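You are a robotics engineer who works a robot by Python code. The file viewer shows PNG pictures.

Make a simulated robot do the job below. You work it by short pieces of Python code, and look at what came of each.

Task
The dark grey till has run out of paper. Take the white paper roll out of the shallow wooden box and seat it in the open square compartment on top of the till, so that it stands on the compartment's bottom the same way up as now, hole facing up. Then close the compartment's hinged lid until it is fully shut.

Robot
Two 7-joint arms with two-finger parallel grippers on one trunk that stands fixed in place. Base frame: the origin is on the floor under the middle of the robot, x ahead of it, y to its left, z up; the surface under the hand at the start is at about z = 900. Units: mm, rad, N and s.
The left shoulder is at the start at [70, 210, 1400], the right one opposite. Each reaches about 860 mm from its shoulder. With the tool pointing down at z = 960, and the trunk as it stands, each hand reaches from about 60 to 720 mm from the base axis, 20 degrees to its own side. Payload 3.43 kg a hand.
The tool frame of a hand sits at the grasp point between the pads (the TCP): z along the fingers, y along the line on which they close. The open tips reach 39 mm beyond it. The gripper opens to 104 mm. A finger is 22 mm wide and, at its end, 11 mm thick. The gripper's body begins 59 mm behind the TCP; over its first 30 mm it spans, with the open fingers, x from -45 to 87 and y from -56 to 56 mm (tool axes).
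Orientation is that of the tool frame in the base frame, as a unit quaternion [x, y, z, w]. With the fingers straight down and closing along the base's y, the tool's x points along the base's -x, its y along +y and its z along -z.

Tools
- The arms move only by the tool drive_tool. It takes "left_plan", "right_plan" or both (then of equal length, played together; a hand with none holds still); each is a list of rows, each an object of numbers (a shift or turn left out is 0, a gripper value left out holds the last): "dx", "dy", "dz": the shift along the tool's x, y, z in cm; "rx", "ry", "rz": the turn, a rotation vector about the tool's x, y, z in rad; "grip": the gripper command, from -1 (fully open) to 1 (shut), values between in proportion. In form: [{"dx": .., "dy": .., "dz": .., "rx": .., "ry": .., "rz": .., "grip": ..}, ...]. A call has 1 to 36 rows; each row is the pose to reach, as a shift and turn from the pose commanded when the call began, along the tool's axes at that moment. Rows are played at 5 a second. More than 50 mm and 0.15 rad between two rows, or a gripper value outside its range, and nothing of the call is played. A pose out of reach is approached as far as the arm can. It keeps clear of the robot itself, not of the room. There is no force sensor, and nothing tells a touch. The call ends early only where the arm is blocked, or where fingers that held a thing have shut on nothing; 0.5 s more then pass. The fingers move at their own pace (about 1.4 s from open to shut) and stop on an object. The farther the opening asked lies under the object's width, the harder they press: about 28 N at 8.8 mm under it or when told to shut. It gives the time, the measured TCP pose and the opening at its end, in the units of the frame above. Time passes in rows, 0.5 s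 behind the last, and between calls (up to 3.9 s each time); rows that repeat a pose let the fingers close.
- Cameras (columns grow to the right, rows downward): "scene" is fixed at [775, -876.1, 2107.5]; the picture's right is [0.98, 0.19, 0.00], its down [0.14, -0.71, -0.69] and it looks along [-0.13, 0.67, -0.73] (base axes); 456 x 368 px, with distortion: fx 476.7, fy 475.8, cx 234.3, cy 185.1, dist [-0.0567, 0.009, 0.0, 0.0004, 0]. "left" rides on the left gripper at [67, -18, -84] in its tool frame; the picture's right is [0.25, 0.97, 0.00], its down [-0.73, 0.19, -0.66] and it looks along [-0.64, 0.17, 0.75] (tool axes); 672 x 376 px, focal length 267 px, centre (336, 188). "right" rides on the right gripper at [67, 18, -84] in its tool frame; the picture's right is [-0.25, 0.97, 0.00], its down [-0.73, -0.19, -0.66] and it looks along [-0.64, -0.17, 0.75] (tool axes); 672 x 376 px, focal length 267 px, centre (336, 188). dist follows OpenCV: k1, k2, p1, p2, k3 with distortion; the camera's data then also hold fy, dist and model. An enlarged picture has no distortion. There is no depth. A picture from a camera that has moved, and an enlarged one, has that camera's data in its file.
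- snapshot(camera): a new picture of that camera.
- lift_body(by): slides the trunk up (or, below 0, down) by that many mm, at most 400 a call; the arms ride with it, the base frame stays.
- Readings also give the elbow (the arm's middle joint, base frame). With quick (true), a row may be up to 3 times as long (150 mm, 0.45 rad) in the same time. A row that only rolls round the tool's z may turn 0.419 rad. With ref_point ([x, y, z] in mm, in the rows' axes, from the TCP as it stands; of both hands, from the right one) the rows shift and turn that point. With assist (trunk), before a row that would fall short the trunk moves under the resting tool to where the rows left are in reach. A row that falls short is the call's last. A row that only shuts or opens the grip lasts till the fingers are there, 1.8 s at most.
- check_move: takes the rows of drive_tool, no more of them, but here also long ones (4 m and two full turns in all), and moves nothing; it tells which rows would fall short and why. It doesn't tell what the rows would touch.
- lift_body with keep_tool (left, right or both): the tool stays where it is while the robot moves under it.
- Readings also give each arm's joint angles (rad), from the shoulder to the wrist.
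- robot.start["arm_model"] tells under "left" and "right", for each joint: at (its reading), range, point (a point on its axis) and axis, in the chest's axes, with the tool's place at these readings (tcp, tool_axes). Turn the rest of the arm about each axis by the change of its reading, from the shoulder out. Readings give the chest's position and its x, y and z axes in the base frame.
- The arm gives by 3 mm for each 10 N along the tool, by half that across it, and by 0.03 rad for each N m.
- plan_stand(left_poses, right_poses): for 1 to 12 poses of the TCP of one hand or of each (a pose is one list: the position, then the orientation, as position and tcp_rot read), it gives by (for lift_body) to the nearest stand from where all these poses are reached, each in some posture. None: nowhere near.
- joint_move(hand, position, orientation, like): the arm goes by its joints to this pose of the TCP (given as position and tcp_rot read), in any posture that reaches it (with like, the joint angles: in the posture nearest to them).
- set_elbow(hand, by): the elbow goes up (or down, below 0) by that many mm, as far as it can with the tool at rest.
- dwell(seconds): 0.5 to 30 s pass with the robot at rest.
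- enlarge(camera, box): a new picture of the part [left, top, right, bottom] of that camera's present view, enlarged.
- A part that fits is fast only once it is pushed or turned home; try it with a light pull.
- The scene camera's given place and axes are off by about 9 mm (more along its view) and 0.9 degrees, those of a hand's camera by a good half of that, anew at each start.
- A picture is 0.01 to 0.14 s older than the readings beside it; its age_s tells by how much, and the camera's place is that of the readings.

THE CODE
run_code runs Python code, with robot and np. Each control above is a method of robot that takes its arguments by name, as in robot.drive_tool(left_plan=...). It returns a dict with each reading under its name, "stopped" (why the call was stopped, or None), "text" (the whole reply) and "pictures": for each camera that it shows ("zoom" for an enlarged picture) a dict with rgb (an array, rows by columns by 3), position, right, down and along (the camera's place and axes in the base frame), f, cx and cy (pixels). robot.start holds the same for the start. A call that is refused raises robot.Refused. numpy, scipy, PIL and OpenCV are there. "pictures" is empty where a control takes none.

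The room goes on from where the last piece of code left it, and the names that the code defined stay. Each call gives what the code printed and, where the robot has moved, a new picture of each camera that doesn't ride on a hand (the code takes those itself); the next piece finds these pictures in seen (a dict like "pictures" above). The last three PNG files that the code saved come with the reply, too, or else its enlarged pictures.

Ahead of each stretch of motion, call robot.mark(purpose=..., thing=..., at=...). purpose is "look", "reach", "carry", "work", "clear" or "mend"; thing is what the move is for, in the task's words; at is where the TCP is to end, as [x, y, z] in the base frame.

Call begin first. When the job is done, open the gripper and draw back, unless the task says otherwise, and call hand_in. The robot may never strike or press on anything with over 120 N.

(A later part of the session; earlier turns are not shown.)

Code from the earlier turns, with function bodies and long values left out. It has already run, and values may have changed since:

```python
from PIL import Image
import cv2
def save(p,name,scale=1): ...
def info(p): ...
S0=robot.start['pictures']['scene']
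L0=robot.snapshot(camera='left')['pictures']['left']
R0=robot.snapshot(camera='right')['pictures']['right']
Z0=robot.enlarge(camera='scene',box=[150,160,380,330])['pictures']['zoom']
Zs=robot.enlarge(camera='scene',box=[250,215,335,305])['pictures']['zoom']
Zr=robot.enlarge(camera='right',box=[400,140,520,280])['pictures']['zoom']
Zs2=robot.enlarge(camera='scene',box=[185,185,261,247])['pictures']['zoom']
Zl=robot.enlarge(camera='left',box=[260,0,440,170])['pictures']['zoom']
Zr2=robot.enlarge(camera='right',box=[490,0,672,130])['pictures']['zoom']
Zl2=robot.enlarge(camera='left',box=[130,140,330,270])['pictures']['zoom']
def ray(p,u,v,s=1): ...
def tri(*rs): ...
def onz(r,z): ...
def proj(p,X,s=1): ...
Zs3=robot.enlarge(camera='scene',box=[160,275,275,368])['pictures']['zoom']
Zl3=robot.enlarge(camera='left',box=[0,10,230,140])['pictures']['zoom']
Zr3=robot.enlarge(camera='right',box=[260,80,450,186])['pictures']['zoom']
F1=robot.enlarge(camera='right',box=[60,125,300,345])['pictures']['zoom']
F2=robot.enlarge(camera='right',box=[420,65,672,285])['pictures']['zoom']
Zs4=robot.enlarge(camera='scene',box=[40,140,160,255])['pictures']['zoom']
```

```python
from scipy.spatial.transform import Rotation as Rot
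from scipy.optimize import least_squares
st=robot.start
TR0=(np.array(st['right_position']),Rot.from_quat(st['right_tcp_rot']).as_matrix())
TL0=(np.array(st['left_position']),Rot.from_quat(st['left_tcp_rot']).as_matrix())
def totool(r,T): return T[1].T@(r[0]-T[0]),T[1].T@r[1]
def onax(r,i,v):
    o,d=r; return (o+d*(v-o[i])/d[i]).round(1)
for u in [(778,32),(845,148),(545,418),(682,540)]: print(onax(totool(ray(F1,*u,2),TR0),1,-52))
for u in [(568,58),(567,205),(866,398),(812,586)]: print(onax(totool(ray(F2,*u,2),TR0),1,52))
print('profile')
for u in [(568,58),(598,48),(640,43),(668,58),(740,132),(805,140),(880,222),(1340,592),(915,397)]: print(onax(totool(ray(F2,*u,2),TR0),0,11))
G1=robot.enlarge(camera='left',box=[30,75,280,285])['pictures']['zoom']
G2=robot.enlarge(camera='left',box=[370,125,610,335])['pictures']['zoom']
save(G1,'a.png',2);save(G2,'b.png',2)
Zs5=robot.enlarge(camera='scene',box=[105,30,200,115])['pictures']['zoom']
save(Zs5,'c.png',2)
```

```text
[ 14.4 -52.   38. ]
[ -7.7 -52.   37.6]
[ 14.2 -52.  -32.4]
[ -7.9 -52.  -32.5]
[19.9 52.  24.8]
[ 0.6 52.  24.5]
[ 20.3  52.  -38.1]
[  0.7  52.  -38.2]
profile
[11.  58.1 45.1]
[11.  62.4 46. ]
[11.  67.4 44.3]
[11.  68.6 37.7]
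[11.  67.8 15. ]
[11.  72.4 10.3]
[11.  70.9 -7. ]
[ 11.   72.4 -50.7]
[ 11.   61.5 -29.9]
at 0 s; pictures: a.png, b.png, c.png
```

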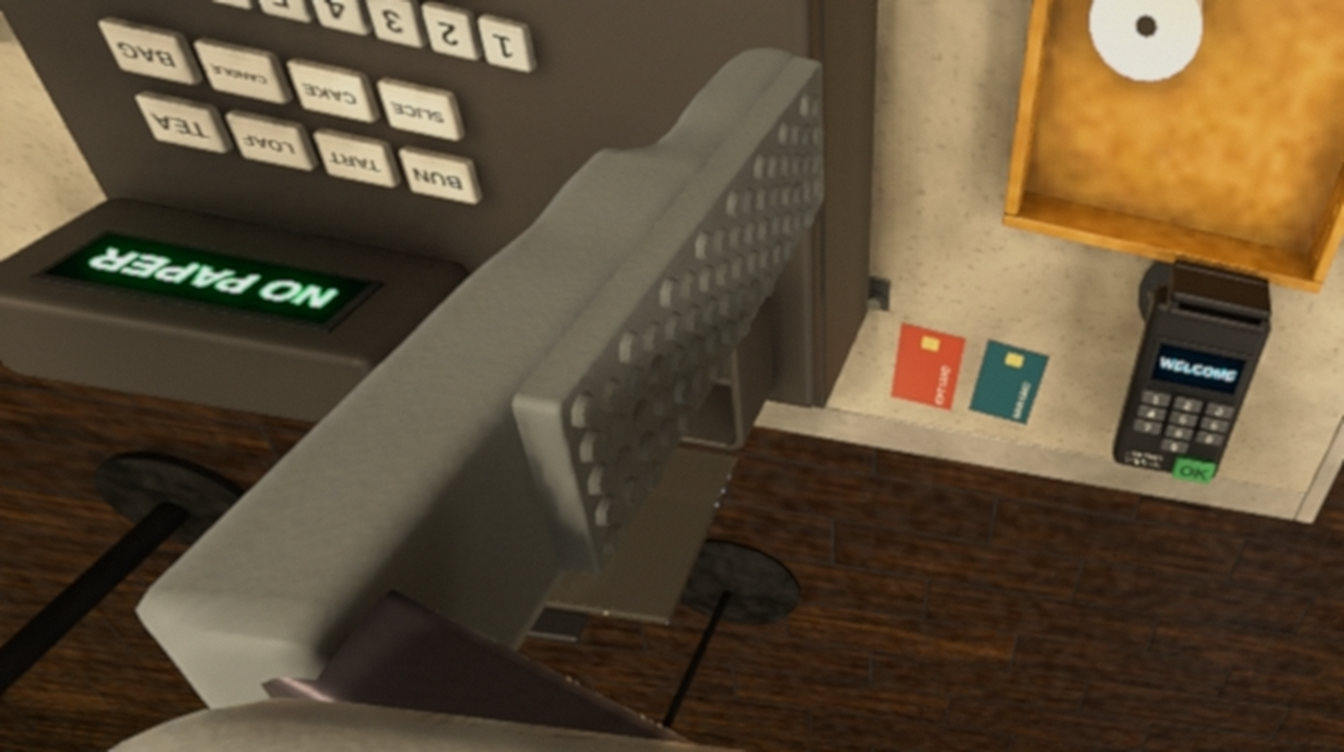

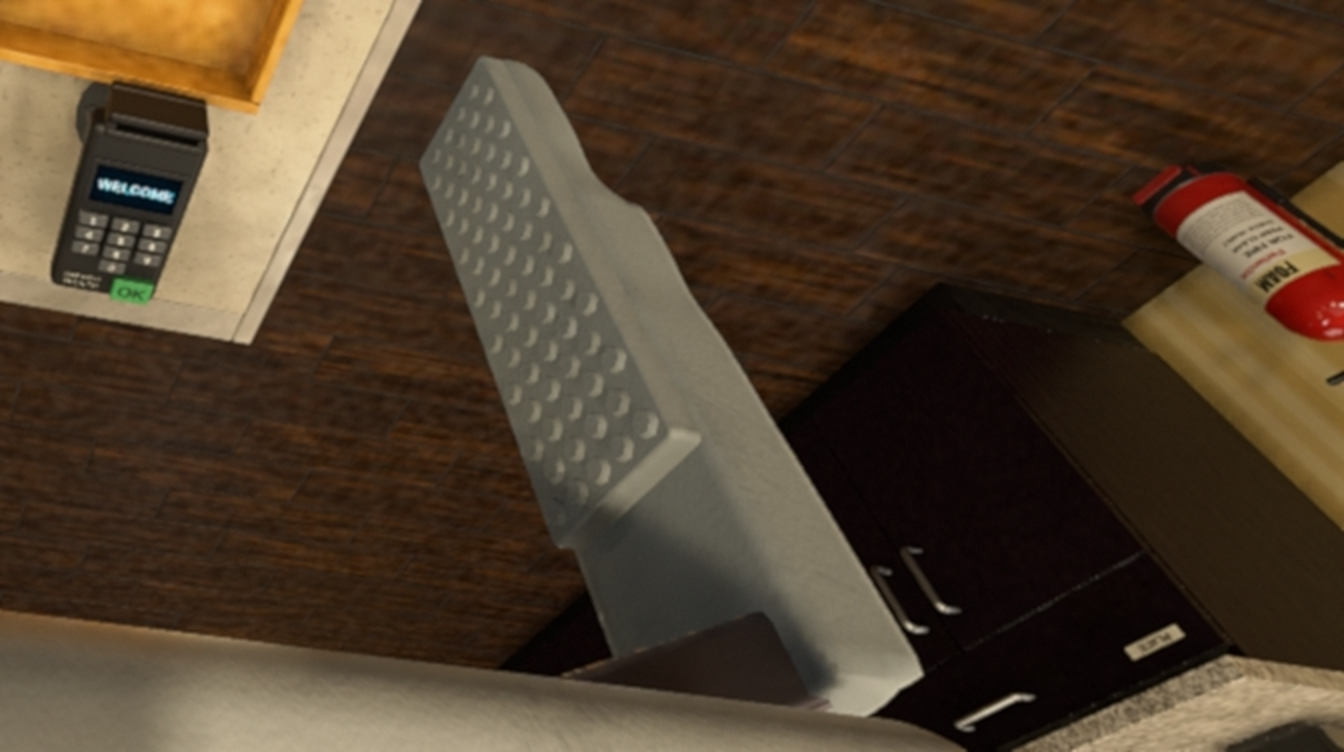

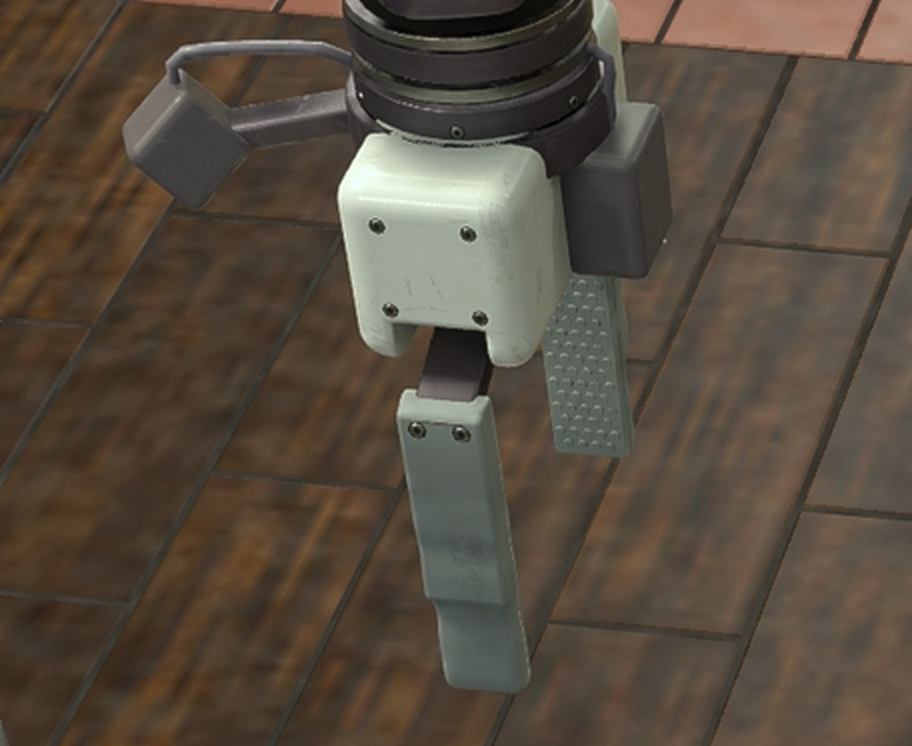

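```python
# every picture gets tags: camera name and tool pose
def tag(p,cam,T=None): p['cam']=cam;p['T']=T;return p
for p in (S0,Z0,Zs,Zs2,Zs3,Zs4,Zs5): tag(p,'scene')
for p in (L0,Zl,Zl2,Zl3,G1,G2): tag(p,'left',TL0)
for p in (R0,Zr,Zr2,Zr3,F1,F2): tag(p,'right',TR0)
CAL={'scene':np.zeros(6),'left':np.zeros(6),'right':np.zeros(6)}
def cor(p,cal=None):
    c=(cal or CAL)[p['cam']]
    B=np.eye(3) if p['T'] is None else p['T'][1]
    q=dict(p); q['position']=p['position']+B@c[:3]
    M=Rot.from_rotvec(B@c[3:]).as_matrix()
    for k in('right','down','along'): q[k]=M@p[k]
    return q
OBS={
'hole':[(Zs2,449,391,2),(Zl,539,363,2),(Zr2,733,173,2)],
'k1':[(Zs3,479,120,2),(Zl3,812,450,2),(Zr3,1027,293,2)],
'k8':[(Zs3,366,654,2),(Zl3,156,301,2),(Zr3,386,438,2)],
'voidO':[(Zs3,295,235,2),(Zl3,590,243,2),(Zr3,815,163,2)],
'bunU':[(Zs3,733,308,2),(Zl3,707,665,2),(Zr3,878,598,2)],
'teaE':[(Zs3,674,703,2),(Zl3,291,579,2),(Zr3,476,679,2)],
'cashA':[(Zs3,197,623,2),(Zl3,68,119,2),(Zr3,336,277,2)],
'bank1':[(Zs,909,303,2),(Zl2,999,310,2)],
'bank2':[(Zs,894,418,2),(Zl2,907,286,2)],
'gift1':[(Zs,906,454,2),(Zl2,877,287,2)],
'gift2':[(Zs,897,578,2),(Zl2,780,264,2)],
'boxFL':[(Zl,754,692,2),(Zr2,1082,532,2)],
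'boxNL':[(Zl,1004,72,2),(Z0,67,50,1)],
'lidL':[(Zs,695,66,2),(Zl2,421,629,2),(Zr,659,474,1.5)],
}
PADS=[(F1,778,32,1,-1,0),(F1,845,148,-1,-1,0),(F1,545,418,1,-1,1),(F1,682,540,-1,-1,1),
(F2,568,58,1,1,0),(F2,567,205,-1,1,0),(F2,866,398,1,1,1),(F2,812,586,-1,1,1),
(G1,821,64,1,-1,0),(G1,823,200,-1,-1,0),(G1,561,402,1,-1,1),(G1,600,570,-1,-1,1),
(G2,482,57,1,1,0),(G2,419,163,-1,1,0),(G2,670,430,1,1,1),(G2,556,546,-1,1,1)]
PADS=[(a[0],a[0]['T'])+a[1:] for a in PADS]+[(Zs4,TR0,535,400,1,1,0),(Zs4,TR0,598,406,-1,1,0),(Zs5,TL0,557,452,1,1,0),(Zs5,TL0,627,458,-1,1,0)]
def bundle(verbose=True):
    names=list(OBS)
    x0=np.r_[np.zeros(18),52.5,11,38.5,-32,np.concatenate([tri(*[ray(*o) for o in OBS[n]])[0] for n in names])]
    def res(x,det=False):
        cal={'scene':x[:6],'left':x[6:12],'right':x[12:18]};h,w,zt,zr=x[18:22];P=x[22:].reshape(-1,3)
        r=[x[:3]/8,x[3:6]/0.012,x[6:9]/4,x[9:12]/0.007,x[12:15]/4,x[15:18]/0.007,[(h-52.5)/.6,(w-11)/.5,(zt-38.5)/.7]]
        D={}
        for n,X in zip(names,P):
            for p,u,v,s in OBS[n]:
                e=(proj(cor(p,cal),X,s)-[u,v])/(p['f']*s)/0.0012; r.append(e);D.setdefault(n,[]).append(e.round(1))
        for p,T,u,v,sx,sy,k in PADS:
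            X=T[0]+T[1]@np.array([sx*w,sy*h,zr if k else zt])
            e=(proj(cor(p,cal),X,2)-[u,v])/(4 if p['cam']=='scene' else 3);r.append(e);D.setdefault('pads',[]).append(e.round(1))
        if det: return D
        return np.concatenate(r)
    so=least_squares(res,x0,x_scale=np.r_[np.tile([1,1,1,.002,.002,.002],3),np.ones(len(x0)-18)],loss='soft_l1',f_scale=2)
    x=so.x;CAL.update({'scene':x[:6],'left':x[6:12],'right':x[12:18]})
    sd=np.sqrt(np.diag(np.linalg.inv(so.jac.T@so.jac)))
    D=res(x,True)
    if verbose:
        for k in CAL: print(k,CAL[k].round(4))
        print(x[18:22])
        for i,n in enumerate(names): print(n,x[22+3*i:25+3*i].round(1),sd[22+3*i:25+3*i].round(1),np.array(D[n]).ravel())
        print(np.array(D['pads']).ravel())
    return dict(zip(names,x[22:].reshape(-1,3)))
np.set_printoptions(suppress=True,linewidth=160)
W=bundle()
def cray(p,u,v,s=1): return ray(cor(p),u,v,s)
print('profile')
for u in [(568,58),(598,48),(640,43),(668,58),(740,132),(805,140),(880,222),(1340,592),(915,397)]: print(onax(totool(cray(F2,*u,2),TR0),0,11))
print('lid tip right',tri(cray(Zs,685,372,2),cray(Zr,421,505,1.5)))
print('rim near right',tri(cray(Zs,220,536,2),cray(Zr,353,159,1.5)))
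print('rim far right',tri(cray(Zs,570,584,2),cray(Zr,360,301,1.5)))
print('floor far left',tri(cray(Zs,555,405,2),cray(Zr,517,200,1.5)))
```

```text
scene [ 9.4051 -9.5699  7.5169  0.0004  0.0075 -0.031 ]
left [ 4.9994 -0.3134 -2.0507  0.0003 -0.0044  0.0053]
right [-4.9057 -3.2361  3.2816 -0.0034  0.0023 -0.0058]
[ 52.67703801  10.72166594  38.51956726 -30.1604584 ]
hole [582.1  48.  961.1] [1.7 1.3 3. ] [-0.4 -0.3  0.2 -0.2 -0.1  0.3]
k1 [ 637.6 -268.6 1060. ] [1.6 1.  2.3] [-0.2  0.6 -0.1  0.2  0.3 -0.2]
k8 [ 637.7 -446.1 1060.2] [1.7 1.4 2.6] [-0.2  0.4 -0.2  0.4  0.3 -0.4]
voidO [ 588.6 -317.6 1059.5] [1.5 1.  2.3] [ 0.1  0.5 -0.1  0.   0.3 -0.1]
bunU [ 727.2 -320.  1060. ] [1.9 1.1 2.6] [-0.  -0.   0.  -0.1 -0.   0.2]
teaE [ 726.9 -445.2 1060.2] [2.  1.4 2.7] [-0.6 -0.3  0.3  0.2 -0.6  0.2]
cashA [ 588.  -444.5 1061.5] [1.6 1.3 2.6] [ 0.2 -0.3  0.2 -0.7 -0.   0.8]
bank1 [980.   19.4 904.4] [3.5 1.9 4.2] [-0.1  0.1  0.   0.1]
bank2 [975.1 -32.5 903.7] [3.4 1.7 4.1] [ 0.1 -0.1 -0.  -0.1]
gift1 [979.2 -48.4 904.6] [3.4 1.7 4.1] [-0.  0.  0.  0.]
gift2 [ 976.1 -101.2  903.9] [3.4 1.6 4.1] [-0.1  0.1  0.   0.1]
boxFL [745.5 214.9 953.4] [2.9 2.4 4.2] [-0.2  0.9 -0.1 -0.7]
boxNL [416.8 215.  950.4] [1.7 2.5 5.8] [-0.  -0.1  0.3 -0.1]
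lidL [ 867.6 -147.  1228.2] [1.9 1.1 2.1] [ 0.9 -0.3 -0.4 -0.2  0.3 -0.3]
[ 0.2  0.  -0.  -0.5 -0.1 -0.5 -0.4 -0.6  0.1  0.5 -0.4  0.6  0.4  0.7 -0.2 -0.2  0.3 -0.6  0.1  0.5 -0.7  0.7  0.5  0.4  0.1 -0.7  0.5  0.4  0.2 -0.2 -0.6
 -1.  -0.1 -0.2  0.5  0.3 -0.1 -0.2 -0.1 -0.1]
profile
[11.  52.6 38.3]
[11.  56.5 39.2]
[11.  61.1 37.7]
[11.  62.2 31.6]
[11.  61.4 10.5]
[11.  65.6  6.2]
[11.  64.1 -9.8]
[ 11.   65.3 -50.1]
[ 11.   55.3 -30.9]
lid tip right (array([ 868.1, -254.3, 1227. ]), [0.0, 0.0])
rim near right (array([ 744.9, -252.8, 1110.3]), [0.5, 0.5])
rim far right (array([ 848.6, -253. , 1111. ]), [0.5, 0.5])
floor far left (array([ 843.5, -153.6, 1059.4]), [0.8, 0.8])
at 0 s; pictures: none, as the robot has not moved
```

```python
def fitcircle(P):
    A=np.c_[2*P[:,:2],np.ones(len(P))];s=np.linalg.lstsq(A,(P[:,:2]**2).sum(1),rcond=None)[0]
    return s[:2].round(1),round(2*np.sqrt(s[2]+s[0]**2+s[1]**2),1)
def whitetop(p,z,th=225):
    m=(np.asarray(p['rgb']).min(2)>th).astype(np.uint8)
    c=max(cv2.findContours(m,cv2.RETR_EXTERNAL,cv2.CHAIN_APPROX_NONE)[0],key=cv2.contourArea)[:,0]
    q=cor(p)
    return fitcircle(np.array([onz(ray(q,*u),z) for u in c]))
for p in (Zs2,Zl,Zr2): print(whitetop(p,961,210))
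from PIL import ImageDraw
def overlay(p,lines,name,s=2):
    im=Image.fromarray(np.asarray(p['rgb']).astype(np.uint8));im=im.resize((int(im.width*s),int(im.height*s)),Image.LANCZOS)
    d=ImageDraw.Draw(im);q=cor(p)
    for L,col in lines: d.line([tuple(proj(q,X,s)) for X in L],fill=col,width=1)
    im.save(name)
def circ(c,r,z): return [(c[0]+r*np.cos(a),c[1]+r*np.sin(a),z) for a in np.linspace(0,2*np.pi,60)]
def rect(x0,x1,y0,y1,z): return [(x0,y0,z),(x1,y0,z),(x1,y1,z),(x0,y1,z),(x0,y0,z)]
overlay(Zr2,[(circ((582.1,48),33.3,961),'red'),(circ((582.1,48),33.3,913),'blue')],'a.png')
ln=[(rect(743.5,850.5,-254,-147,1110.5),'red'),(rect(747.5,846.5,-250,-151,1110.5),'yellow'),(rect(747.5,846.5,-250,-151,1057),'cyan')]
overlay(Zs,ln,'b.png');overlay(Zr,ln,'c.png')
print('box rim', [onz(cray(Zl,*u,2),952) for u in [(364,609),(385,597),(445,0),(468,0),(690,0)]])
print('terminal',tri(cray(Zl,575,657,2),cray(Zr2,785,590,2)),tri(cray(Zl,693,722,2),cray(Zr2,1080,597,2)))
print('till corner',tri(cray(Zl3,1285,212,2),cray(Zr2,290,228,2)))
print('tab',tri(cray(Zs,716,140,2),cray(Zr,582,522,1.5),cray(Zl2,278,660,2)),tri(cray(Zs,710,222,2),cray(Zr,519,530,1.5)))
print('display',tri(cray(G1,362,368,2),cray(F2,392,510,2)))
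```

```text
(array([582.8,  47.4]), np.float64(66.4))
(array([582.6,  48. ]), np.float64(65.4))
(array([581.9,  47.8]), np.float64(66.6))
box rim [array([746.4, -19.8, 952. ]), array([735.7,  -9.2, 952. ]), array([450.8, -20.2, 952. ]), array([448.4, -11.1, 952. ]), array([425.7,  77.5, 952. ])]
terminal (array([734.7, 102.2, 970.1]), [1.5, 1.5]) (array([ 736.8,  171. , 1008.4]), [0.5, 0.5])
till corner (array([ 534.3, -126.6, 1049.1]), [0.5, 0.5])
tab (array([ 872.5, -186.3, 1244. ]), [0.6, 0.7, 0.8]) (array([ 871.3, -215.4, 1244.5]), [0.4, 0.4])
display (array([ 789.4, -321.6, 1150.1]), [2.3, 2.3])
at 0 s; pictures: a.png, b.png, c.png
```

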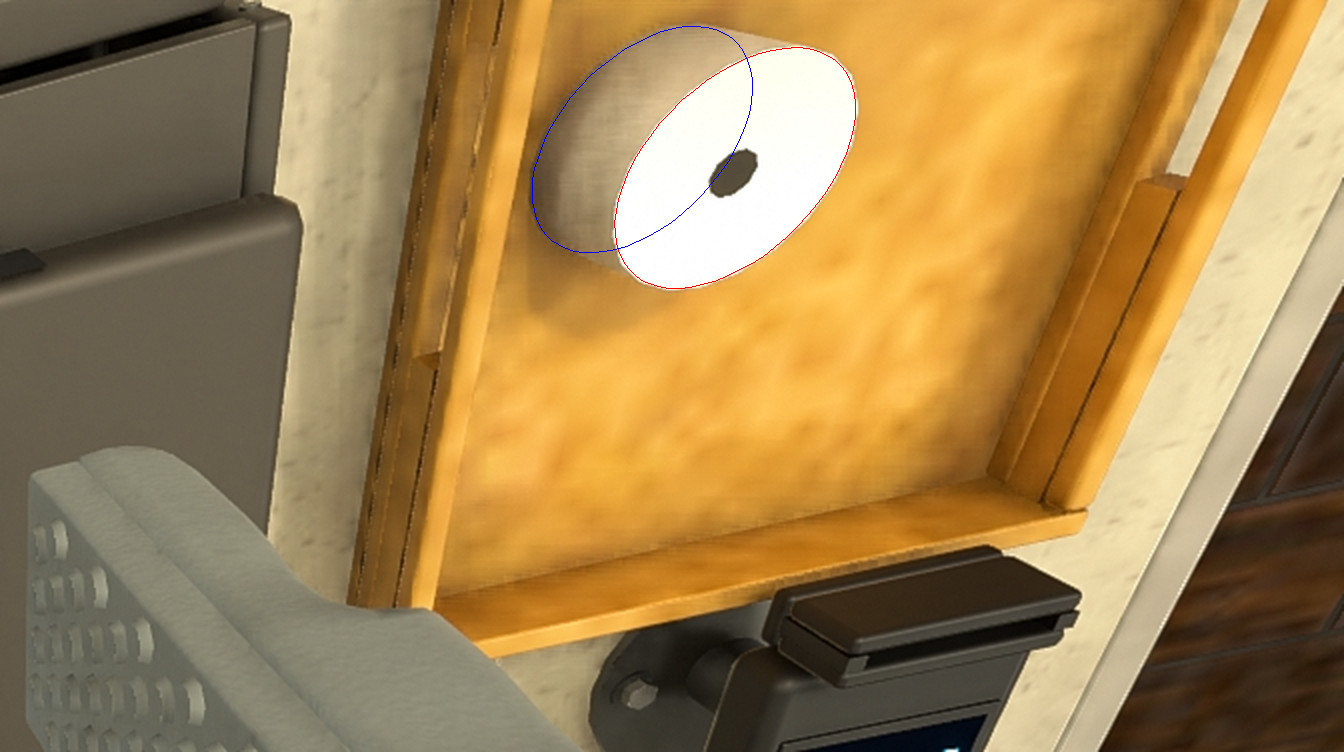

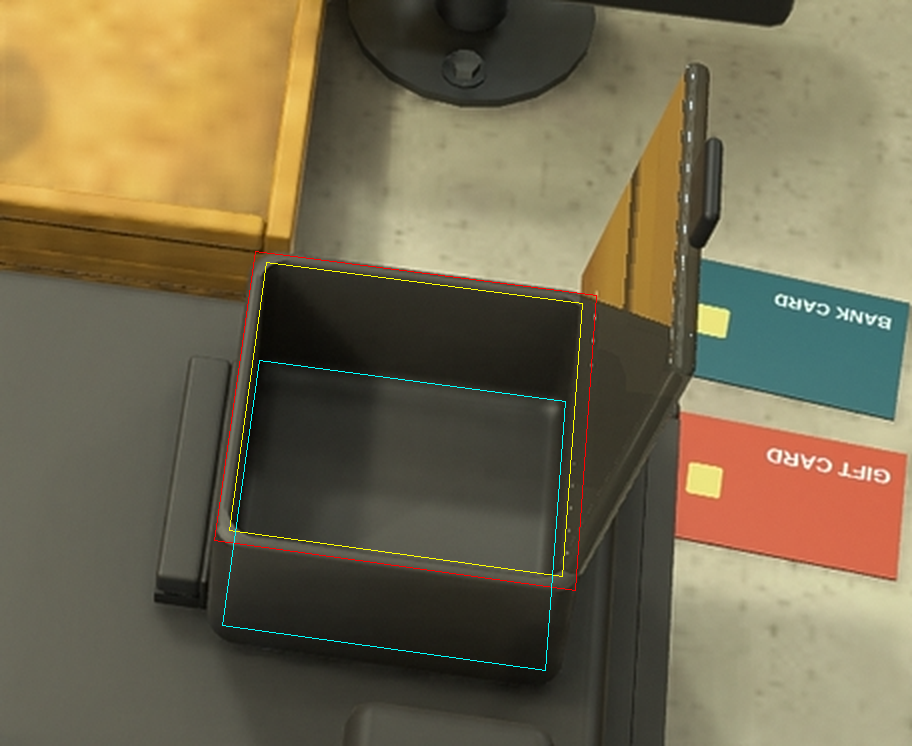

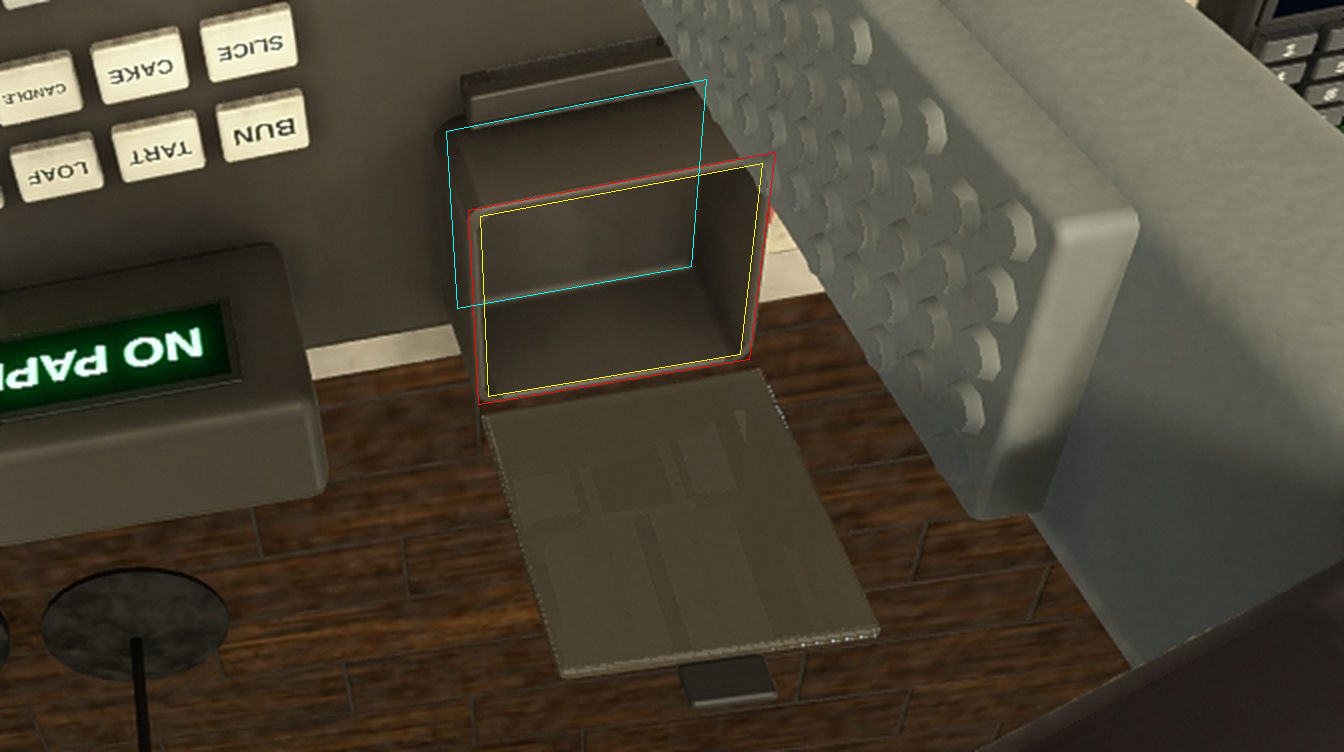

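```python
from scipy.spatial.transform import Slerp
AM=st['arm_model']['right']
def fk(q,chest=None):
    M=np.eye(4);pts=[]
    for i in range(7):
        a=np.array(AM['axis'][i]);p=np.array(AM['point'][i]);pts.append(M[:3,:3]@p+M[:3,3])
        R=Rot.from_rotvec(a/np.linalg.norm(a)*(q[i]-AM['at'][i])).as_matrix();A=np.eye(4);A[:3,:3]=R;A[:3,3]=p-R@p;M=M@A
    c=np.array(st['chest position']);C=np.array(st['chest axes']).T
    return c+C@(M[:3,:3]@AM['tcp']+M[:3,3]),C@M[:3,:3]@np.array(AM['tool_axes']).T,[c+C@p for p in pts]
print(fk(AM['at'])[0])
for e in [0.035,0.2,0.4,0.6,0.8,1.0,1.2]:
    q=list(AM['at']);q[3]=e;P=fk(q)[2];print(e,np.linalg.norm(P[5]-P[1]).round(1))
def ori(tilt,yaw=0):
    t=np.radians(tilt)
    R=np.array([[-np.cos(t),0,-np.sin(t)],[0,1,0],[np.sin(t),0,-np.cos(t)]]).T
    return Rot.from_euler('z',yaw,degrees=True).as_matrix()@R
def tip(X,tilt,yaw=0):
    R=ori(tilt,yaw);return np.array(X,float)-39*R[:,2],R
def row(T0,T,g=None):
    d=T0[1].T@(T[0]-T0[0])/10;r=Rot.from_matrix(T0[1].T@T[1]).as_rotvec()
    o=dict(dx=float(d[0]),dy=float(d[1]),dz=float(d[2]),rx=float(r[0]),ry=float(r[1]),rz=float(r[2]))
    if g is not None:o['grip']=float(g)
    return o
for tl,tl2 in[(30,50),(35,55)]:
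    W_=[tip((560,20,1080),tl,35),tip((584,50,944),tl,35),tip((590,30,1160),tl,30),tip((790,-200,1170),tl),tip((800,-200,1088),tl),tip((795,-200,1150),tl),tip((830,-200,1245),tl2),tip((890,-200,1245),tl2),tip((890,-200,1227),tl2),tip((790,-200,1200),tl2),tip((760,-200,1125),35)]
    r=robot.check_move(right_plan=[row(TR0,T) for T in W_]);print(r['text'])
```

```text
[ 437.34484 -352.75112 1438.90876]
0.035 592.3
0.2 594.5
0.4 592.2
0.6 584.2
0.8 570.8
1.0 552.1
1.2 528.4
right hand would fall short: row 1, 2, 3, 4, 5, 6, 7, 8, 9, 10, 11 (row 1: joint 1, 2 at its end (1 is at the shoulder); short by 182.0 mm and 0.297 rad; another posture of the arm reaches the last pose; with assist the robot looks for a place from which the rows are in reach)
right hand would fall short: row 1, 2, 3, 4, 5, 6, 7, 8, 9, 10, 11 (row 1: joint 1, 2 at its end (1 is at the shoulder); short by 167.0 mm and 0.297 rad; another posture of the arm reaches the last pose; with assist the robot looks for a place from which the rows are in reach)
at 0 s; pictures: scene
```

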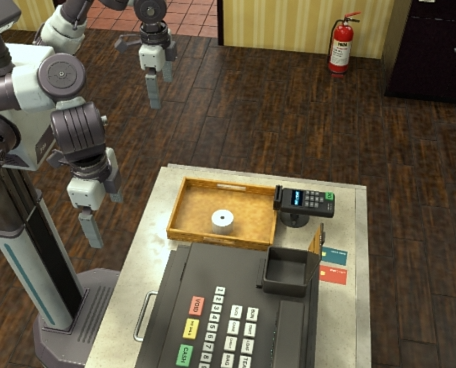

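```python
AX=np.array(AM['axis']);AX/=np.linalg.norm(AX,axis=1)[:,None];PT=np.array(AM['point']);RG=np.array(AM['range'])
print('shoulder',tri(*[(PT[i],AX[i]) for i in (0,1,2)]))
print('wrist',tri(*[(PT[i],AX[i]) for i in (4,5,6)]),tri(*[(PT[i],AX[i]) for i in (4,5)]),tri(*[(PT[i],AX[i]) for i in (5,6)]))
print('3-4',tri(*[(PT[i],AX[i]) for i in (2,3)]),'4-5',tri(*[(PT[i],AX[i]) for i in (3,4)]))
p,R,P=fk([0,0,0,0,0,0,0]);print(p.round(0),R.round(2),np.array(P).round(0))
p,R,P=fk([1.57,0,0,0,0,0,0]);print(p.round(0),R.round(2),np.array(P).round(0))
def pose(T): return [float(v) for v in T[0]]+[float(v) for v in Rot.from_matrix(T[1]).as_quat()]
for t in (15,20,25,30,35,40,45):
    print('place',t,robot.plan_stand(right_poses=[pose(tip((800,-200,1088),t))])['text'][:200])
for t in (45,50,55,60,65,70,80,90):
    print('lid',t,robot.plan_stand(right_poses=[pose(tip((888,-200,1230),t))])['text'][:200])
```

```text
shoulder (array([  65.3, -207.8,    0.7]), [0.0, 0.0, 0.0])
wrist (array([ 421.1, -336.1,  270. ]), [44.6, 32.9, 17.4]) (array([ 414.5, -325.9,  265.7]), [37.9, 37.9]) (array([ 430.8, -350.7,  242.1]), [0.0, 0.0])
3-4 (array([ 178.2, -397.6,  279.3]), [15.1, 15.1]) 4-5 (array([ 289.9, -338.1,  272.3]), [111.6, 111.6])
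[  70. -210.  545.] [[-1. -0. -0.]
 [-0.  1.  0.]
 [ 0.  0. -1.]] [[  70. -139. 1398.]
 [  70. -210. 1398.]
 [  70. -210. 1292.]
 [ 100. -210. 1043.]
 [  70. -210.  820.]
 [  70. -210.  744.]
 [  70. -210.  689.]]
[ 924. -210. 1398.] [[-0. -0.  1.]
 [-0.  1.  0.]
 [-1. -0. -0.]] [[  70. -139. 1398.]
 [  70. -210. 1398.]
 [ 177. -210. 1398.]
 [ 425. -210. 1428.]
 [ 648. -210. 1398.]
 [ 724. -210. 1398.]
 [ 779. -210. 1398.]]
place 15 by: None
place 20 by: None
place 25 by: None
place 30 by: -100.0
place 35 by: -100.0
place 40 by: -100.0
place 45 by: -100.0
lid 45 by: None
lid 50 by: None
lid 55 by: 0.0
lid 60 by: 0.0
lid 65 by: 0.0
lid 70 by: -100.0
lid 80 by: -100.0
lid 90 by: -100.0
at 0 s; pictures: scene
```

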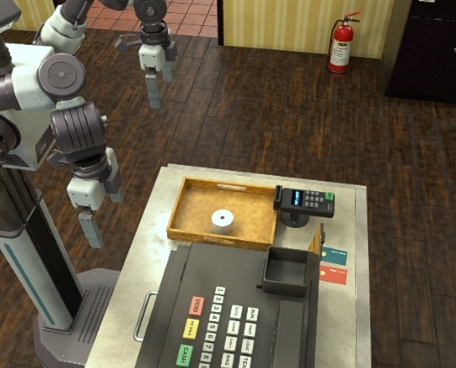

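```python
def ik(T,q0,dz=0,w=0.3,qpref=None):
    qp=np.array(q0 if qpref is None else qpref)
    def f(q):
        p,R,_=fk(q);return np.r_[p+[0,0,dz]-T[0],200*Rot.from_matrix(R.T@T[1]).as_rotvec(),w*(q-qp)]
    s=least_squares(f,np.clip(q0,RG[:,0]+.011,RG[:,1]-.011),bounds=(RG[:,0]+.01,RG[:,1]-.01))
    return s.x,np.linalg.norm(s.fun[:6])
q0=np.array(AM['at'])
KEY=[tip((545,22,1060),32,33),tip((584,50,944),32,33),tip((600,20,1100),32,30),tip((790,-200,1170),32),tip((800,-200,1088),32),tip((795,-200,1150),32),tip((830,-200,1245),55),tip((886,-200,1245),55),tip((886,-200,1227),55),tip((790,-200,1200),50),tip((760,-200,1125),40)]
for dz in (0,-100):
  for pref in ([0.8,0.4,0,1.0,0,0,0],[0.8,1.0,1.0,1.0,0,0,0],[0.8,1.0,-1.0,1.0,0,0,0]):
    print(dz,pref);q=np.array(pref,float)
    for i,T in enumerate(KEY):
        q,e=ik(T,q,dz);print(q.round(2),round(e,1),(fk(q)[2][3]+[0,0,dz]).round(0))
        if i==0:
            print('   path',[tuple(int(v) for v in fk(q0+(q-q0)*s)[0]+[0,0,dz]) for s in np.linspace(0,1,7)])
```

```text
0 [0.8, 0.4, 0, 1.0, 0, 0, 0]
[ 0.32 -0.25 -0.3   1.93 -0.03 -1.77 -0.23] 0.0 [ 206. -112. 1084.]
   path [(437, -352, 1438), (472, -482, 1358), (507, -538, 1247), (542, -511, 1133), (571, -400, 1046), (575, -212, 1021), (527, 10, 1093)]
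[ 0.31 -0.24 -0.3   1.53 -0.02 -1.35 -0.23] 0.0 [ 201. -117. 1080.]
[ 0.51 -0.27 -0.25  1.77  0.01 -1.79 -0.2 ] 0.0 [ 263. -107. 1117.]
[ 1.04 -0.02 -0.03  1.07  0.11 -1.55 -0.08] 0.0 [ 392. -202. 1245.]
[ 0.97 -0.03 -0.01  0.92  0.1  -1.34 -0.08] 0.0 [ 381. -200. 1224.]
[ 1.03 -0.02 -0.02  1.02  0.1  -1.49 -0.07] 0.0 [ 390. -201. 1241.]
[ 0.97 -0.03 -0.01  1.26  0.09 -1.27 -0.08] 0.0 [ 380. -199. 1223.]
[ 1.15 -0.03  0.01  0.85  0.07 -1.05 -0.06] 0.0 [ 407. -199. 1283.]
[ 1.13 -0.03  0.02  0.85  0.06 -1.01 -0.06] 0.0 [ 404. -199. 1274.]
[ 0.85 -0.02 -0.03  1.41  0.09 -1.39 -0.06] 0.0 [ 357. -203. 1187.]
[ 0.78 -0.01 -0.03  1.38  0.1  -1.46 -0.06] 0.0 [ 341. -204. 1167.]
0 [0.8, 1.0, 1.0, 1.0, 0, 0, 0]
[ 0.31 -0.31 -0.21  1.92 -0.22 -1.77 -0.13] 0.0 [ 201.  -96. 1087.]
   path [(437, -352, 1438), (467, -483, 1357), (497, -539, 1240), (531, -509, 1122), (561, -393, 1035), (569, -205, 1015), (527, 10, 1093)]
[ 0.32 -0.21 -0.31  1.52 -0.14 -1.35 -0.1 ] 0.0 [ 205. -125. 1080.]
[ 0.51 -0.29 -0.21  1.77 -0.1  -1.79 -0.14] 0.0 [ 261. -101. 1118.]
[ 1.04 -0.01 -0.02  1.07  0.04 -1.55 -0.01] 0.0 [ 392. -205. 1245.]
[ 0.97 -0.01 -0.02  0.92  0.03 -1.34 -0.01] 0.0 [ 381. -204. 1224.]
[ 1.03 -0.01 -0.02  1.03  0.03 -1.49 -0.01] 0.0 [ 390. -204. 1241.]
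[ 0.97 -0.01 -0.02  1.26  0.04 -1.27 -0.01] 0.0 [ 380. -205. 1222.]
[ 1.15 -0.01 -0.01  0.85  0.02 -1.05 -0.01] 0.0 [ 407. -204. 1282.]
[ 1.13 -0.01 -0.01  0.85  0.02 -1.02 -0.  ] 0.0 [ 404. -204. 1274.]
[ 0.85 -0.01 -0.03  1.41  0.03 -1.39 -0.  ] 0.0 [ 357. -207. 1187.]
[ 0.78 -0.01 -0.03  1.38  0.03 -1.46 -0.  ] 0.0 [ 341. -206. 1167.]
0 [0.8, 1.0, -1.0, 1.0, 0, 0, 0]
[ 1.24  0.32 -1.34  1.84 -1.35 -0.68  2.3 ] 0.0 [ 400. -295. 1294.]
   path [(437, -352, 1438), (391, -502, 1378), (366, -548, 1244), (397, -479, 1109), (462, -330, 1037), (515, -153, 1041), (527, 10, 1093)]
[ 1.12  0.24 -1.55  1.46 -0.83 -0.67  1.85] 0.0 [ 387. -266. 1246.]
[ 1.42  0.3  -1.43  1.67 -1.26 -0.53  2.27] 0.0 [ 415. -286. 1351.]
[ 1.62  0.3  -1.51  0.76 -1.15 -0.25  1.95] 0.0 [ 417. -287. 1419.]
[ 1.49  0.25 -1.56  0.63 -0.97 -0.22  1.87] 0.0 [ 420. -269. 1372.]
[ 1.59  0.29 -1.53  0.71 -1.1  -0.24  1.93] 0.0 [ 419. -281. 1408.]
[ 1.61  0.49 -1.51  1.16 -0.82 -0.53  2.  ] 0.0 [ 397. -350. 1413.]
[ 1.62  0.29 -1.56  0.7  -0.71 -0.32  1.82] 0.0 [ 418. -283. 1416.]
[ 1.59  0.3  -1.57  0.71 -0.67 -0.33  1.82] 0.0 [ 418. -284. 1405.]
[ 1.58  0.54 -1.53  1.31 -0.9  -0.56  2.12] 0.0 [ 390. -367. 1402.]
[ 1.51  0.51 -1.55  1.25 -0.98 -0.49  2.15] 0.0 [ 394. -358. 1379.]
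-100 [0.8, 0.4, 0, 1.0, 0, 0, 0]
[ 0.5  -0.3  -0.3   2.02  0.   -2.   -0.2 ] 9.7 [ 257.  -97. 1017.]
   path [(437, -352, 1338), (475, -485, 1267), (517, -539, 1170), (563, -511, 1077), (598, -397, 1012), (600, -207, 1005), (530, 12, 1088)]
[ 0.41 -0.27 -0.32  1.72 -0.01 -1.64 -0.2 ] 0.0 [ 231. -106.  998.]
[ 0.7  -0.32 -0.22  1.82  0.   -2.   -0.17] 7.1 [ 308.  -92. 1061.]
[ 1.22 -0.01 -0.04  1.04  0.1  -1.7  -0.06] 0.0 [ 414. -204. 1205.]
[ 1.1  -0.02 -0.03  1.    0.09 -1.54 -0.06] 0.0 [ 401. -202. 1165.]
[ 1.2  -0.01 -0.03  1.02  0.09 -1.66 -0.06] 0.0 [ 412. -203. 1197.]
[ 1.16 -0.02 -0.03  1.23  0.09 -1.43 -0.06] 0.0 [ 408. -202. 1185.]
[ 1.34 -0.03  0.    0.8   0.06 -1.18 -0.05] 0.0 [ 423. -201. 1246.]
[ 1.3  -0.03  0.    0.82  0.06 -1.16 -0.05] 0.0 [ 420. -201. 1233.]
[ 1.04 -0.01 -0.04  1.4   0.08 -1.57 -0.04] 0.0 [ 391. -206. 1144.]
[ 0.95 -0.   -0.05  1.42  0.08 -1.67 -0.04] 0.0 [ 376. -207. 1115.]
-100 [0.8, 1.0, 1.0, 1.0, 0, 0, 0]
[ 0.5  -0.3  -0.3   2.02  0.   -2.   -0.2 ] 9.7 [ 257.  -97. 1017.]
   path [(437, -352, 1338), (475, -485, 1267), (517, -539, 1170), (563, -511, 1077), (598, -397, 1012), (600, -207, 1005), (530, 12, 1088)]
[ 0.41 -0.27 -0.32  1.72 -0.01 -1.64 -0.2 ] 0.0 [ 231. -106.  998.]
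[ 0.7  -0.32 -0.22  1.82  0.   -2.   -0.17] 7.1 [ 308.  -92. 1061.]
[ 1.22 -0.01 -0.04  1.04  0.1  -1.7  -0.06] 0.0 [ 414. -204. 1205.]
[ 1.1  -0.02 -0.03  1.    0.09 -1.54 -0.06] 0.0 [ 401. -202. 1165.]
[ 1.2  -0.01 -0.03  1.02  0.09 -1.66 -0.06] 0.0 [ 412. -203. 1197.]
[ 1.16 -0.02 -0.03  1.23  0.09 -1.43 -0.06] 0.0 [ 408. -202. 1185.]
[ 1.34 -0.03  0.    0.8   0.06 -1.18 -0.05] 0.0 [ 423. -201. 1246.]
[ 1.3  -0.03  0.    0.82  0.06 -1.16 -0.05] 0.0 [ 420. -201. 1233.]
[ 1.04 -0.01 -0.04  1.4   0.08 -1.57 -0.04] 0.0 [ 391. -206. 1144.]
[ 0.95 -0.   -0.05  1.42  0.08 -1.67 -0.04] 0.0 [ 376. -207. 1115.]
-100 [0.8, 1.0, -1.0, 1.0, 0, 0, 0]
[ 1.56  0.31 -1.42  1.93 -1.42 -0.43  2.55] 0.0 [ 417. -291. 1301.]
   path [(437, -352, 1338), (382, -494, 1289), (365, -525, 1166), (413, -443, 1055), (483, -290, 1016), (526, -124, 1042), (527, 10, 1093)]
[ 1.37  0.25 -1.57  1.63 -1.08 -0.57  2.2 ] 0.0 [ 415. -267. 1228.]
[ 1.67  0.29 -1.44  1.7  -1.36 -0.32  2.42] 0.0 [ 417. -282. 1336.]
[ 1.86  0.22 -1.75  0.64 -1.22  0.03  2.01] 0.0 [ 410. -259. 1393.]
[ 1.72  0.24 -1.75  0.68 -1.08 -0.04  2.03] 0.0 [ 419. -267. 1345.]
[ 1.82  0.22 -1.75  0.63 -1.18  0.02  2.01] 0.0 [ 413. -258. 1381.]
[ 1.88  0.43 -1.69  1.08 -0.93 -0.33  2.15] 0.0 [ 391. -331. 1396.]
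[ 1.84  0.2  -1.79  0.54 -0.81 -0.07  1.97] 0.0 [ 413. -250. 1387.]
[ 1.82  0.22 -1.79  0.6  -0.79 -0.11  1.98] 0.0 [ 414. -259. 1378.]
[ 1.88  0.5  -1.75  1.28 -0.99 -0.34  2.3 ] 0.0 [ 383. -352. 1392.]
[ 1.81  0.49 -1.76  1.28 -1.06 -0.27  2.33] 0.0 [ 390. -349. 1369.]
at 0 s; pictures: none, as the robot has not moved
```

```python
GP=np.array([[sx*11,sy*63,39] for sx in(-1,1) for sy in(-1,1)]+[[100,40,-70],[100,-10,-70],[110,18,-100],[-45,56,-59],[-45,-56,-59],[30,56,-59],[30,-56,-59]])
for X,tl,yw in [((540,-60,1230),42,22),((560,-60,1220),40,20),((560,-100,1250),42,15),((555,-30,1200),40,25),((520,-150,1260),45,10)]:
  for pref in ([0.6,0.0,-0.3,1.8,0,-1.7,0],[0.6,0.2,-0.6,1.8,-.6,-1.7,0.3]):
    T=(np.array(X,float),ori(tl,yw))
    q,e=ik(T,pref);P=fk(q)[2]
    print(X,q.round(2),round(e,1),'elbow',P[3].round(0),'wrist',P[5].round(0))
    out=[];dev=0
    for s in np.linspace(0,1,9):
        p,R,_=fk(q0+(q-q0)*s);out.append(tuple(int(v) for v in p)+(int((p+GP@R.T)[:,2].min()),))
        u=T[0]-TR0[0];u/=np.linalg.norm(u);a=np.clip((p-TR0[0])@u,0,None);dev=max(dev,np.linalg.norm(p-TR0[0]-a*u))
    print('    ',out,round(dev))
```

```text
(540, -60, 1230) [ 0.52 -0.22 -0.19  2.18  0.   -2.   -0.15] 2.5 elbow [ 268. -125. 1114.] wrist [ 415. -110. 1376.]
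     [(437, -352, 1438, 1399), (465, -450, 1392, 1350), (498, -506, 1334, 1285), (533, -521, 1279, 1226), (567, -499, 1232, 1164), (591, -441, 1196, 1122), (602, -344, 1175, 1111), (591, -211, 1181, 1136), (540, -59, 1228, 1192)] 279
(540, -60, 1230) [ 0.52 -0.22 -0.19  2.18  0.   -2.   -0.15] 2.5 elbow [ 268. -125. 1114.] wrist [ 415. -110. 1376.]
     [(437, -352, 1438, 1399), (465, -450, 1392, 1350), (498, -506, 1334, 1285), (533, -521, 1279, 1226), (567, -499, 1232, 1164), (591, -441, 1196, 1122), (602, -344, 1175, 1111), (591, -211, 1181, 1136), (540, -59, 1228, 1192)] 279
(560, -60, 1220) [ 0.57 -0.17 -0.24  2.09  0.08 -1.98 -0.12] 0.0 elbow [ 282. -144. 1120.] wrist [ 439. -104. 1373.]
     [(437, -352, 1438, 1399), (468, -452, 1397, 1354), (502, -513, 1344, 1294), (539, -534, 1290, 1237), (573, -518, 1241, 1171), (600, -462, 1199, 1124), (616, -363, 1171, 1109), (608, -222, 1173, 1129), (560, -59, 1219, 1183)] 289
(560, -60, 1220) [ 0.55 -0.28 -0.1   2.08 -0.17 -1.98 -0.05] 0.0 elbow [ 273. -109. 1123.] wrist [ 439. -104. 1373.]
     [(437, -352, 1438, 1399), (463, -453, 1396, 1354), (494, -514, 1338, 1290), (528, -535, 1278, 1227), (563, -515, 1223, 1160), (593, -454, 1181, 1112), (610, -352, 1157, 1100), (605, -214, 1167, 1123), (560, -59, 1219, 1183)] 293
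(560, -100, 1250) [ 0.59 -0.16 -0.14  2.15  0.   -2.   -0.08] 7.9 elbow [ 290. -150. 1124.] wrist [ 429. -134. 1390.]
     [(437, -352, 1438, 1399), (467, -449, 1400, 1357), (501, -507, 1352, 1303), (538, -528, 1307, 1254), (571, -515, 1268, 1194), (597, -467, 1234, 1154), (611, -380, 1210, 1141), (605, -252, 1209, 1164), (562, -99, 1246, 1210)] 267
(560, -100, 1250) [ 0.59 -0.16 -0.14  2.15  0.   -2.   -0.08] 7.9 elbow [ 290. -150. 1124.] wrist [ 429. -134. 1390.]
     [(437, -352, 1438, 1399), (467, -449, 1400, 1357), (501, -507, 1352, 1303), (538, -528, 1307, 1254), (571, -515, 1268, 1194), (597, -467, 1234, 1154), (611, -380, 1210, 1141), (605, -252, 1209, 1164), (562, -99, 1246, 1210)] 267
(555, -30, 1200) [ 0.51 -0.22 -0.26  2.06  0.07 -1.91 -0.18] 0.0 elbow [ 264. -125. 1112.] wrist [ 439.  -84. 1353.]
     [(437, -352, 1438, 1399), (467, -453, 1392, 1350), (499, -513, 1331, 1283), (535, -531, 1269, 1217), (569, -509, 1212, 1147), (597, -446, 1165, 1096), (613, -339, 1138, 1081), (605, -193, 1145, 1099), (555, -29, 1199, 1163)] 302
(555, -30, 1200) [ 0.49 -0.33 -0.11  2.06 -0.21 -1.92 -0.09] 0.0 elbow [ 254.  -90. 1117.] wrist [ 439.  -84. 1353.]
     [(437, -352, 1438, 1399), (462, -454, 1391, 1350), (489, -515, 1325, 1279), (522, -532, 1256, 1206), (557, -506, 1193, 1135), (587, -437, 1145, 1083), (606, -327, 1123, 1071), (600, -184, 1138, 1093), (555, -29, 1199, 1163)] 306
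(520, -150, 1260) [ 1.23  0.66 -1.5   2.4   1.46 -2.    0.01] 15.0 elbow [ 352. -404. 1299.] wrist [ 370. -175. 1385.]
     [(437, -352, 1438, 1399), (477, -452, 1416, 1367), (518, -503, 1395, 1339), (555, -510, 1388, 1313), (576, -492, 1389, 1285), (584, -456, 1378, 1261), (585, -390, 1343, 1239), (572, -280, 1296, 1226), (518, -149, 1254, 1220)] 198
(520, -150, 1260) [ 1.23  0.66 -1.5   2.4   1.46 -2.    0.01] 15.0 elbow [ 352. -404. 1299.] wrist [ 370. -175. 1385.]
     [(437, -352, 1438, 1399), (477, -452, 1416, 1367), (518, -503, 1395, 1339), (555, -510, 1388, 1313), (576, -492, 1389, 1285), (584, -456, 1378, 1261), (585, -390, 1343, 1239), (572, -280, 1296, 1226), (518, -149, 1254, 1220)] 198
at 0 s; pictures: none, as the robot has not moved
```

```python
T1=(np.array([550.,-60,1222]),ori(42,22))
q1,e=ik(T1,[0.55,-0.15,-0.26,2.1,0.1,-1.9,-0.15]);print(q1,e)
robot.mark(purpose='reach',thing='white paper roll',at=[550,-60,1222])
try:
    r=robot.joint_move(hand='right',position=pose(T1)[:3],orientation=pose(T1)[3:],like=[float(v) for v in q1])
    print(r['text'])
except robot.Refused as ex: print('refused',ex)
```

```text
[ 0.5364048  -0.17166646 -0.24162463  2.1387349   0.11476565 -1.9710075  -0.18559543] 7.284178512198162e-05
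time_s: 5.1
left_position: [442.1, 47.3, 1456.8]
left_tcp_rot: [0.0, 1.0, 0.001, -0.001]
left_finger_gap: 104.1
left_joint angles: [2.553, 0.136, -1.93, 1.534, -1.466, 0.97, 2.834]
left_elbow: [276.5, 229.6, 1690.0]
right_position: [549.5, -59.9, 1221.0]
right_tcp_rot: [-0.179, 0.916, 0.069, 0.351]
right_finger_gap: 104.2
right_joint angles: [1.819, 0.492, -1.745, 2.129, -1.157, -0.541, 2.766]
right_elbow: [388.2, -350.5, 1472.0]
trunk travel left (down, up): [-895.0, 45.0]
chest position: [6.1, -0.7, 1399.0]
chest axes: [[1.0, 0.0, -0.0039], [0.0, 1.0, 0.0005], [0.0039, -0.0005, 1.0]]
at 5 s; pictures: scene
```

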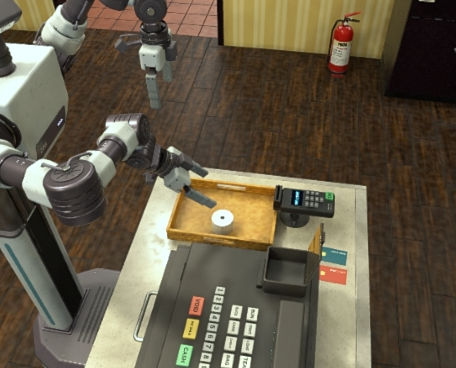

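```python
def cur(r): return (np.array(r['right_position'],float),Rot.from_quat(r['right_tcp_rot']).as_matrix())
TC=cur(r)
def snap(): return tag(robot.snapshot(camera='right')['pictures']['right'],'right',TC)
def zoom(cam,box): return tag(robot.enlarge(camera=cam,box=[int(b) for b in box])['pictures']['zoom'],cam,{'right':TC,'scene':None,'left':TL0}[cam])
R1=snap()
overlay(R1,[(circ((582.1,48),33.3,961),'red'),(circ((582.1,48),33.3,911),'blue')]+ln,'a.png')
u=proj(cor(R1),(582,48,945));print(u)
R1a=zoom('right',[u[0]-70,max(0,u[1]-45),u[0]+70,max(0,u[1]-45)+90])
overlay(R1a,[(circ((582.1,48),33.3,961),'red'),(circ((582.1,48),33.3,911),'blue')],'b.png')
print(proj(cor(R1a),W['hole'],2))
for tl,tl2 in[(30,52),(33,55),(36,60)]:
    W_=[tip((570,35,1060),tl,35),tip((584,50,944),tl,35),tip((600,20,1150),tl,30),tip((790,-200,1170),tl),tip((800,-200,1088),tl),tip((785,-200,1150),tl),tip((830,-200,1250),tl2),tip((888,-200,1250),tl2),tip((888,-200,1227),tl2),tip((790,-200,1200),tl2),tip((760,-200,1125),40)]
    c=robot.check_move(right_plan=[row(TC,T) for T in W_]);print(c['text'])
```

```text
[ 406.22751959 -199.15884164]
[  711.783536  -1517.1753488]
every row is in reach
every row is in reach
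every row is in reach
at 5 s; pictures: scene, a.png, b.png
```

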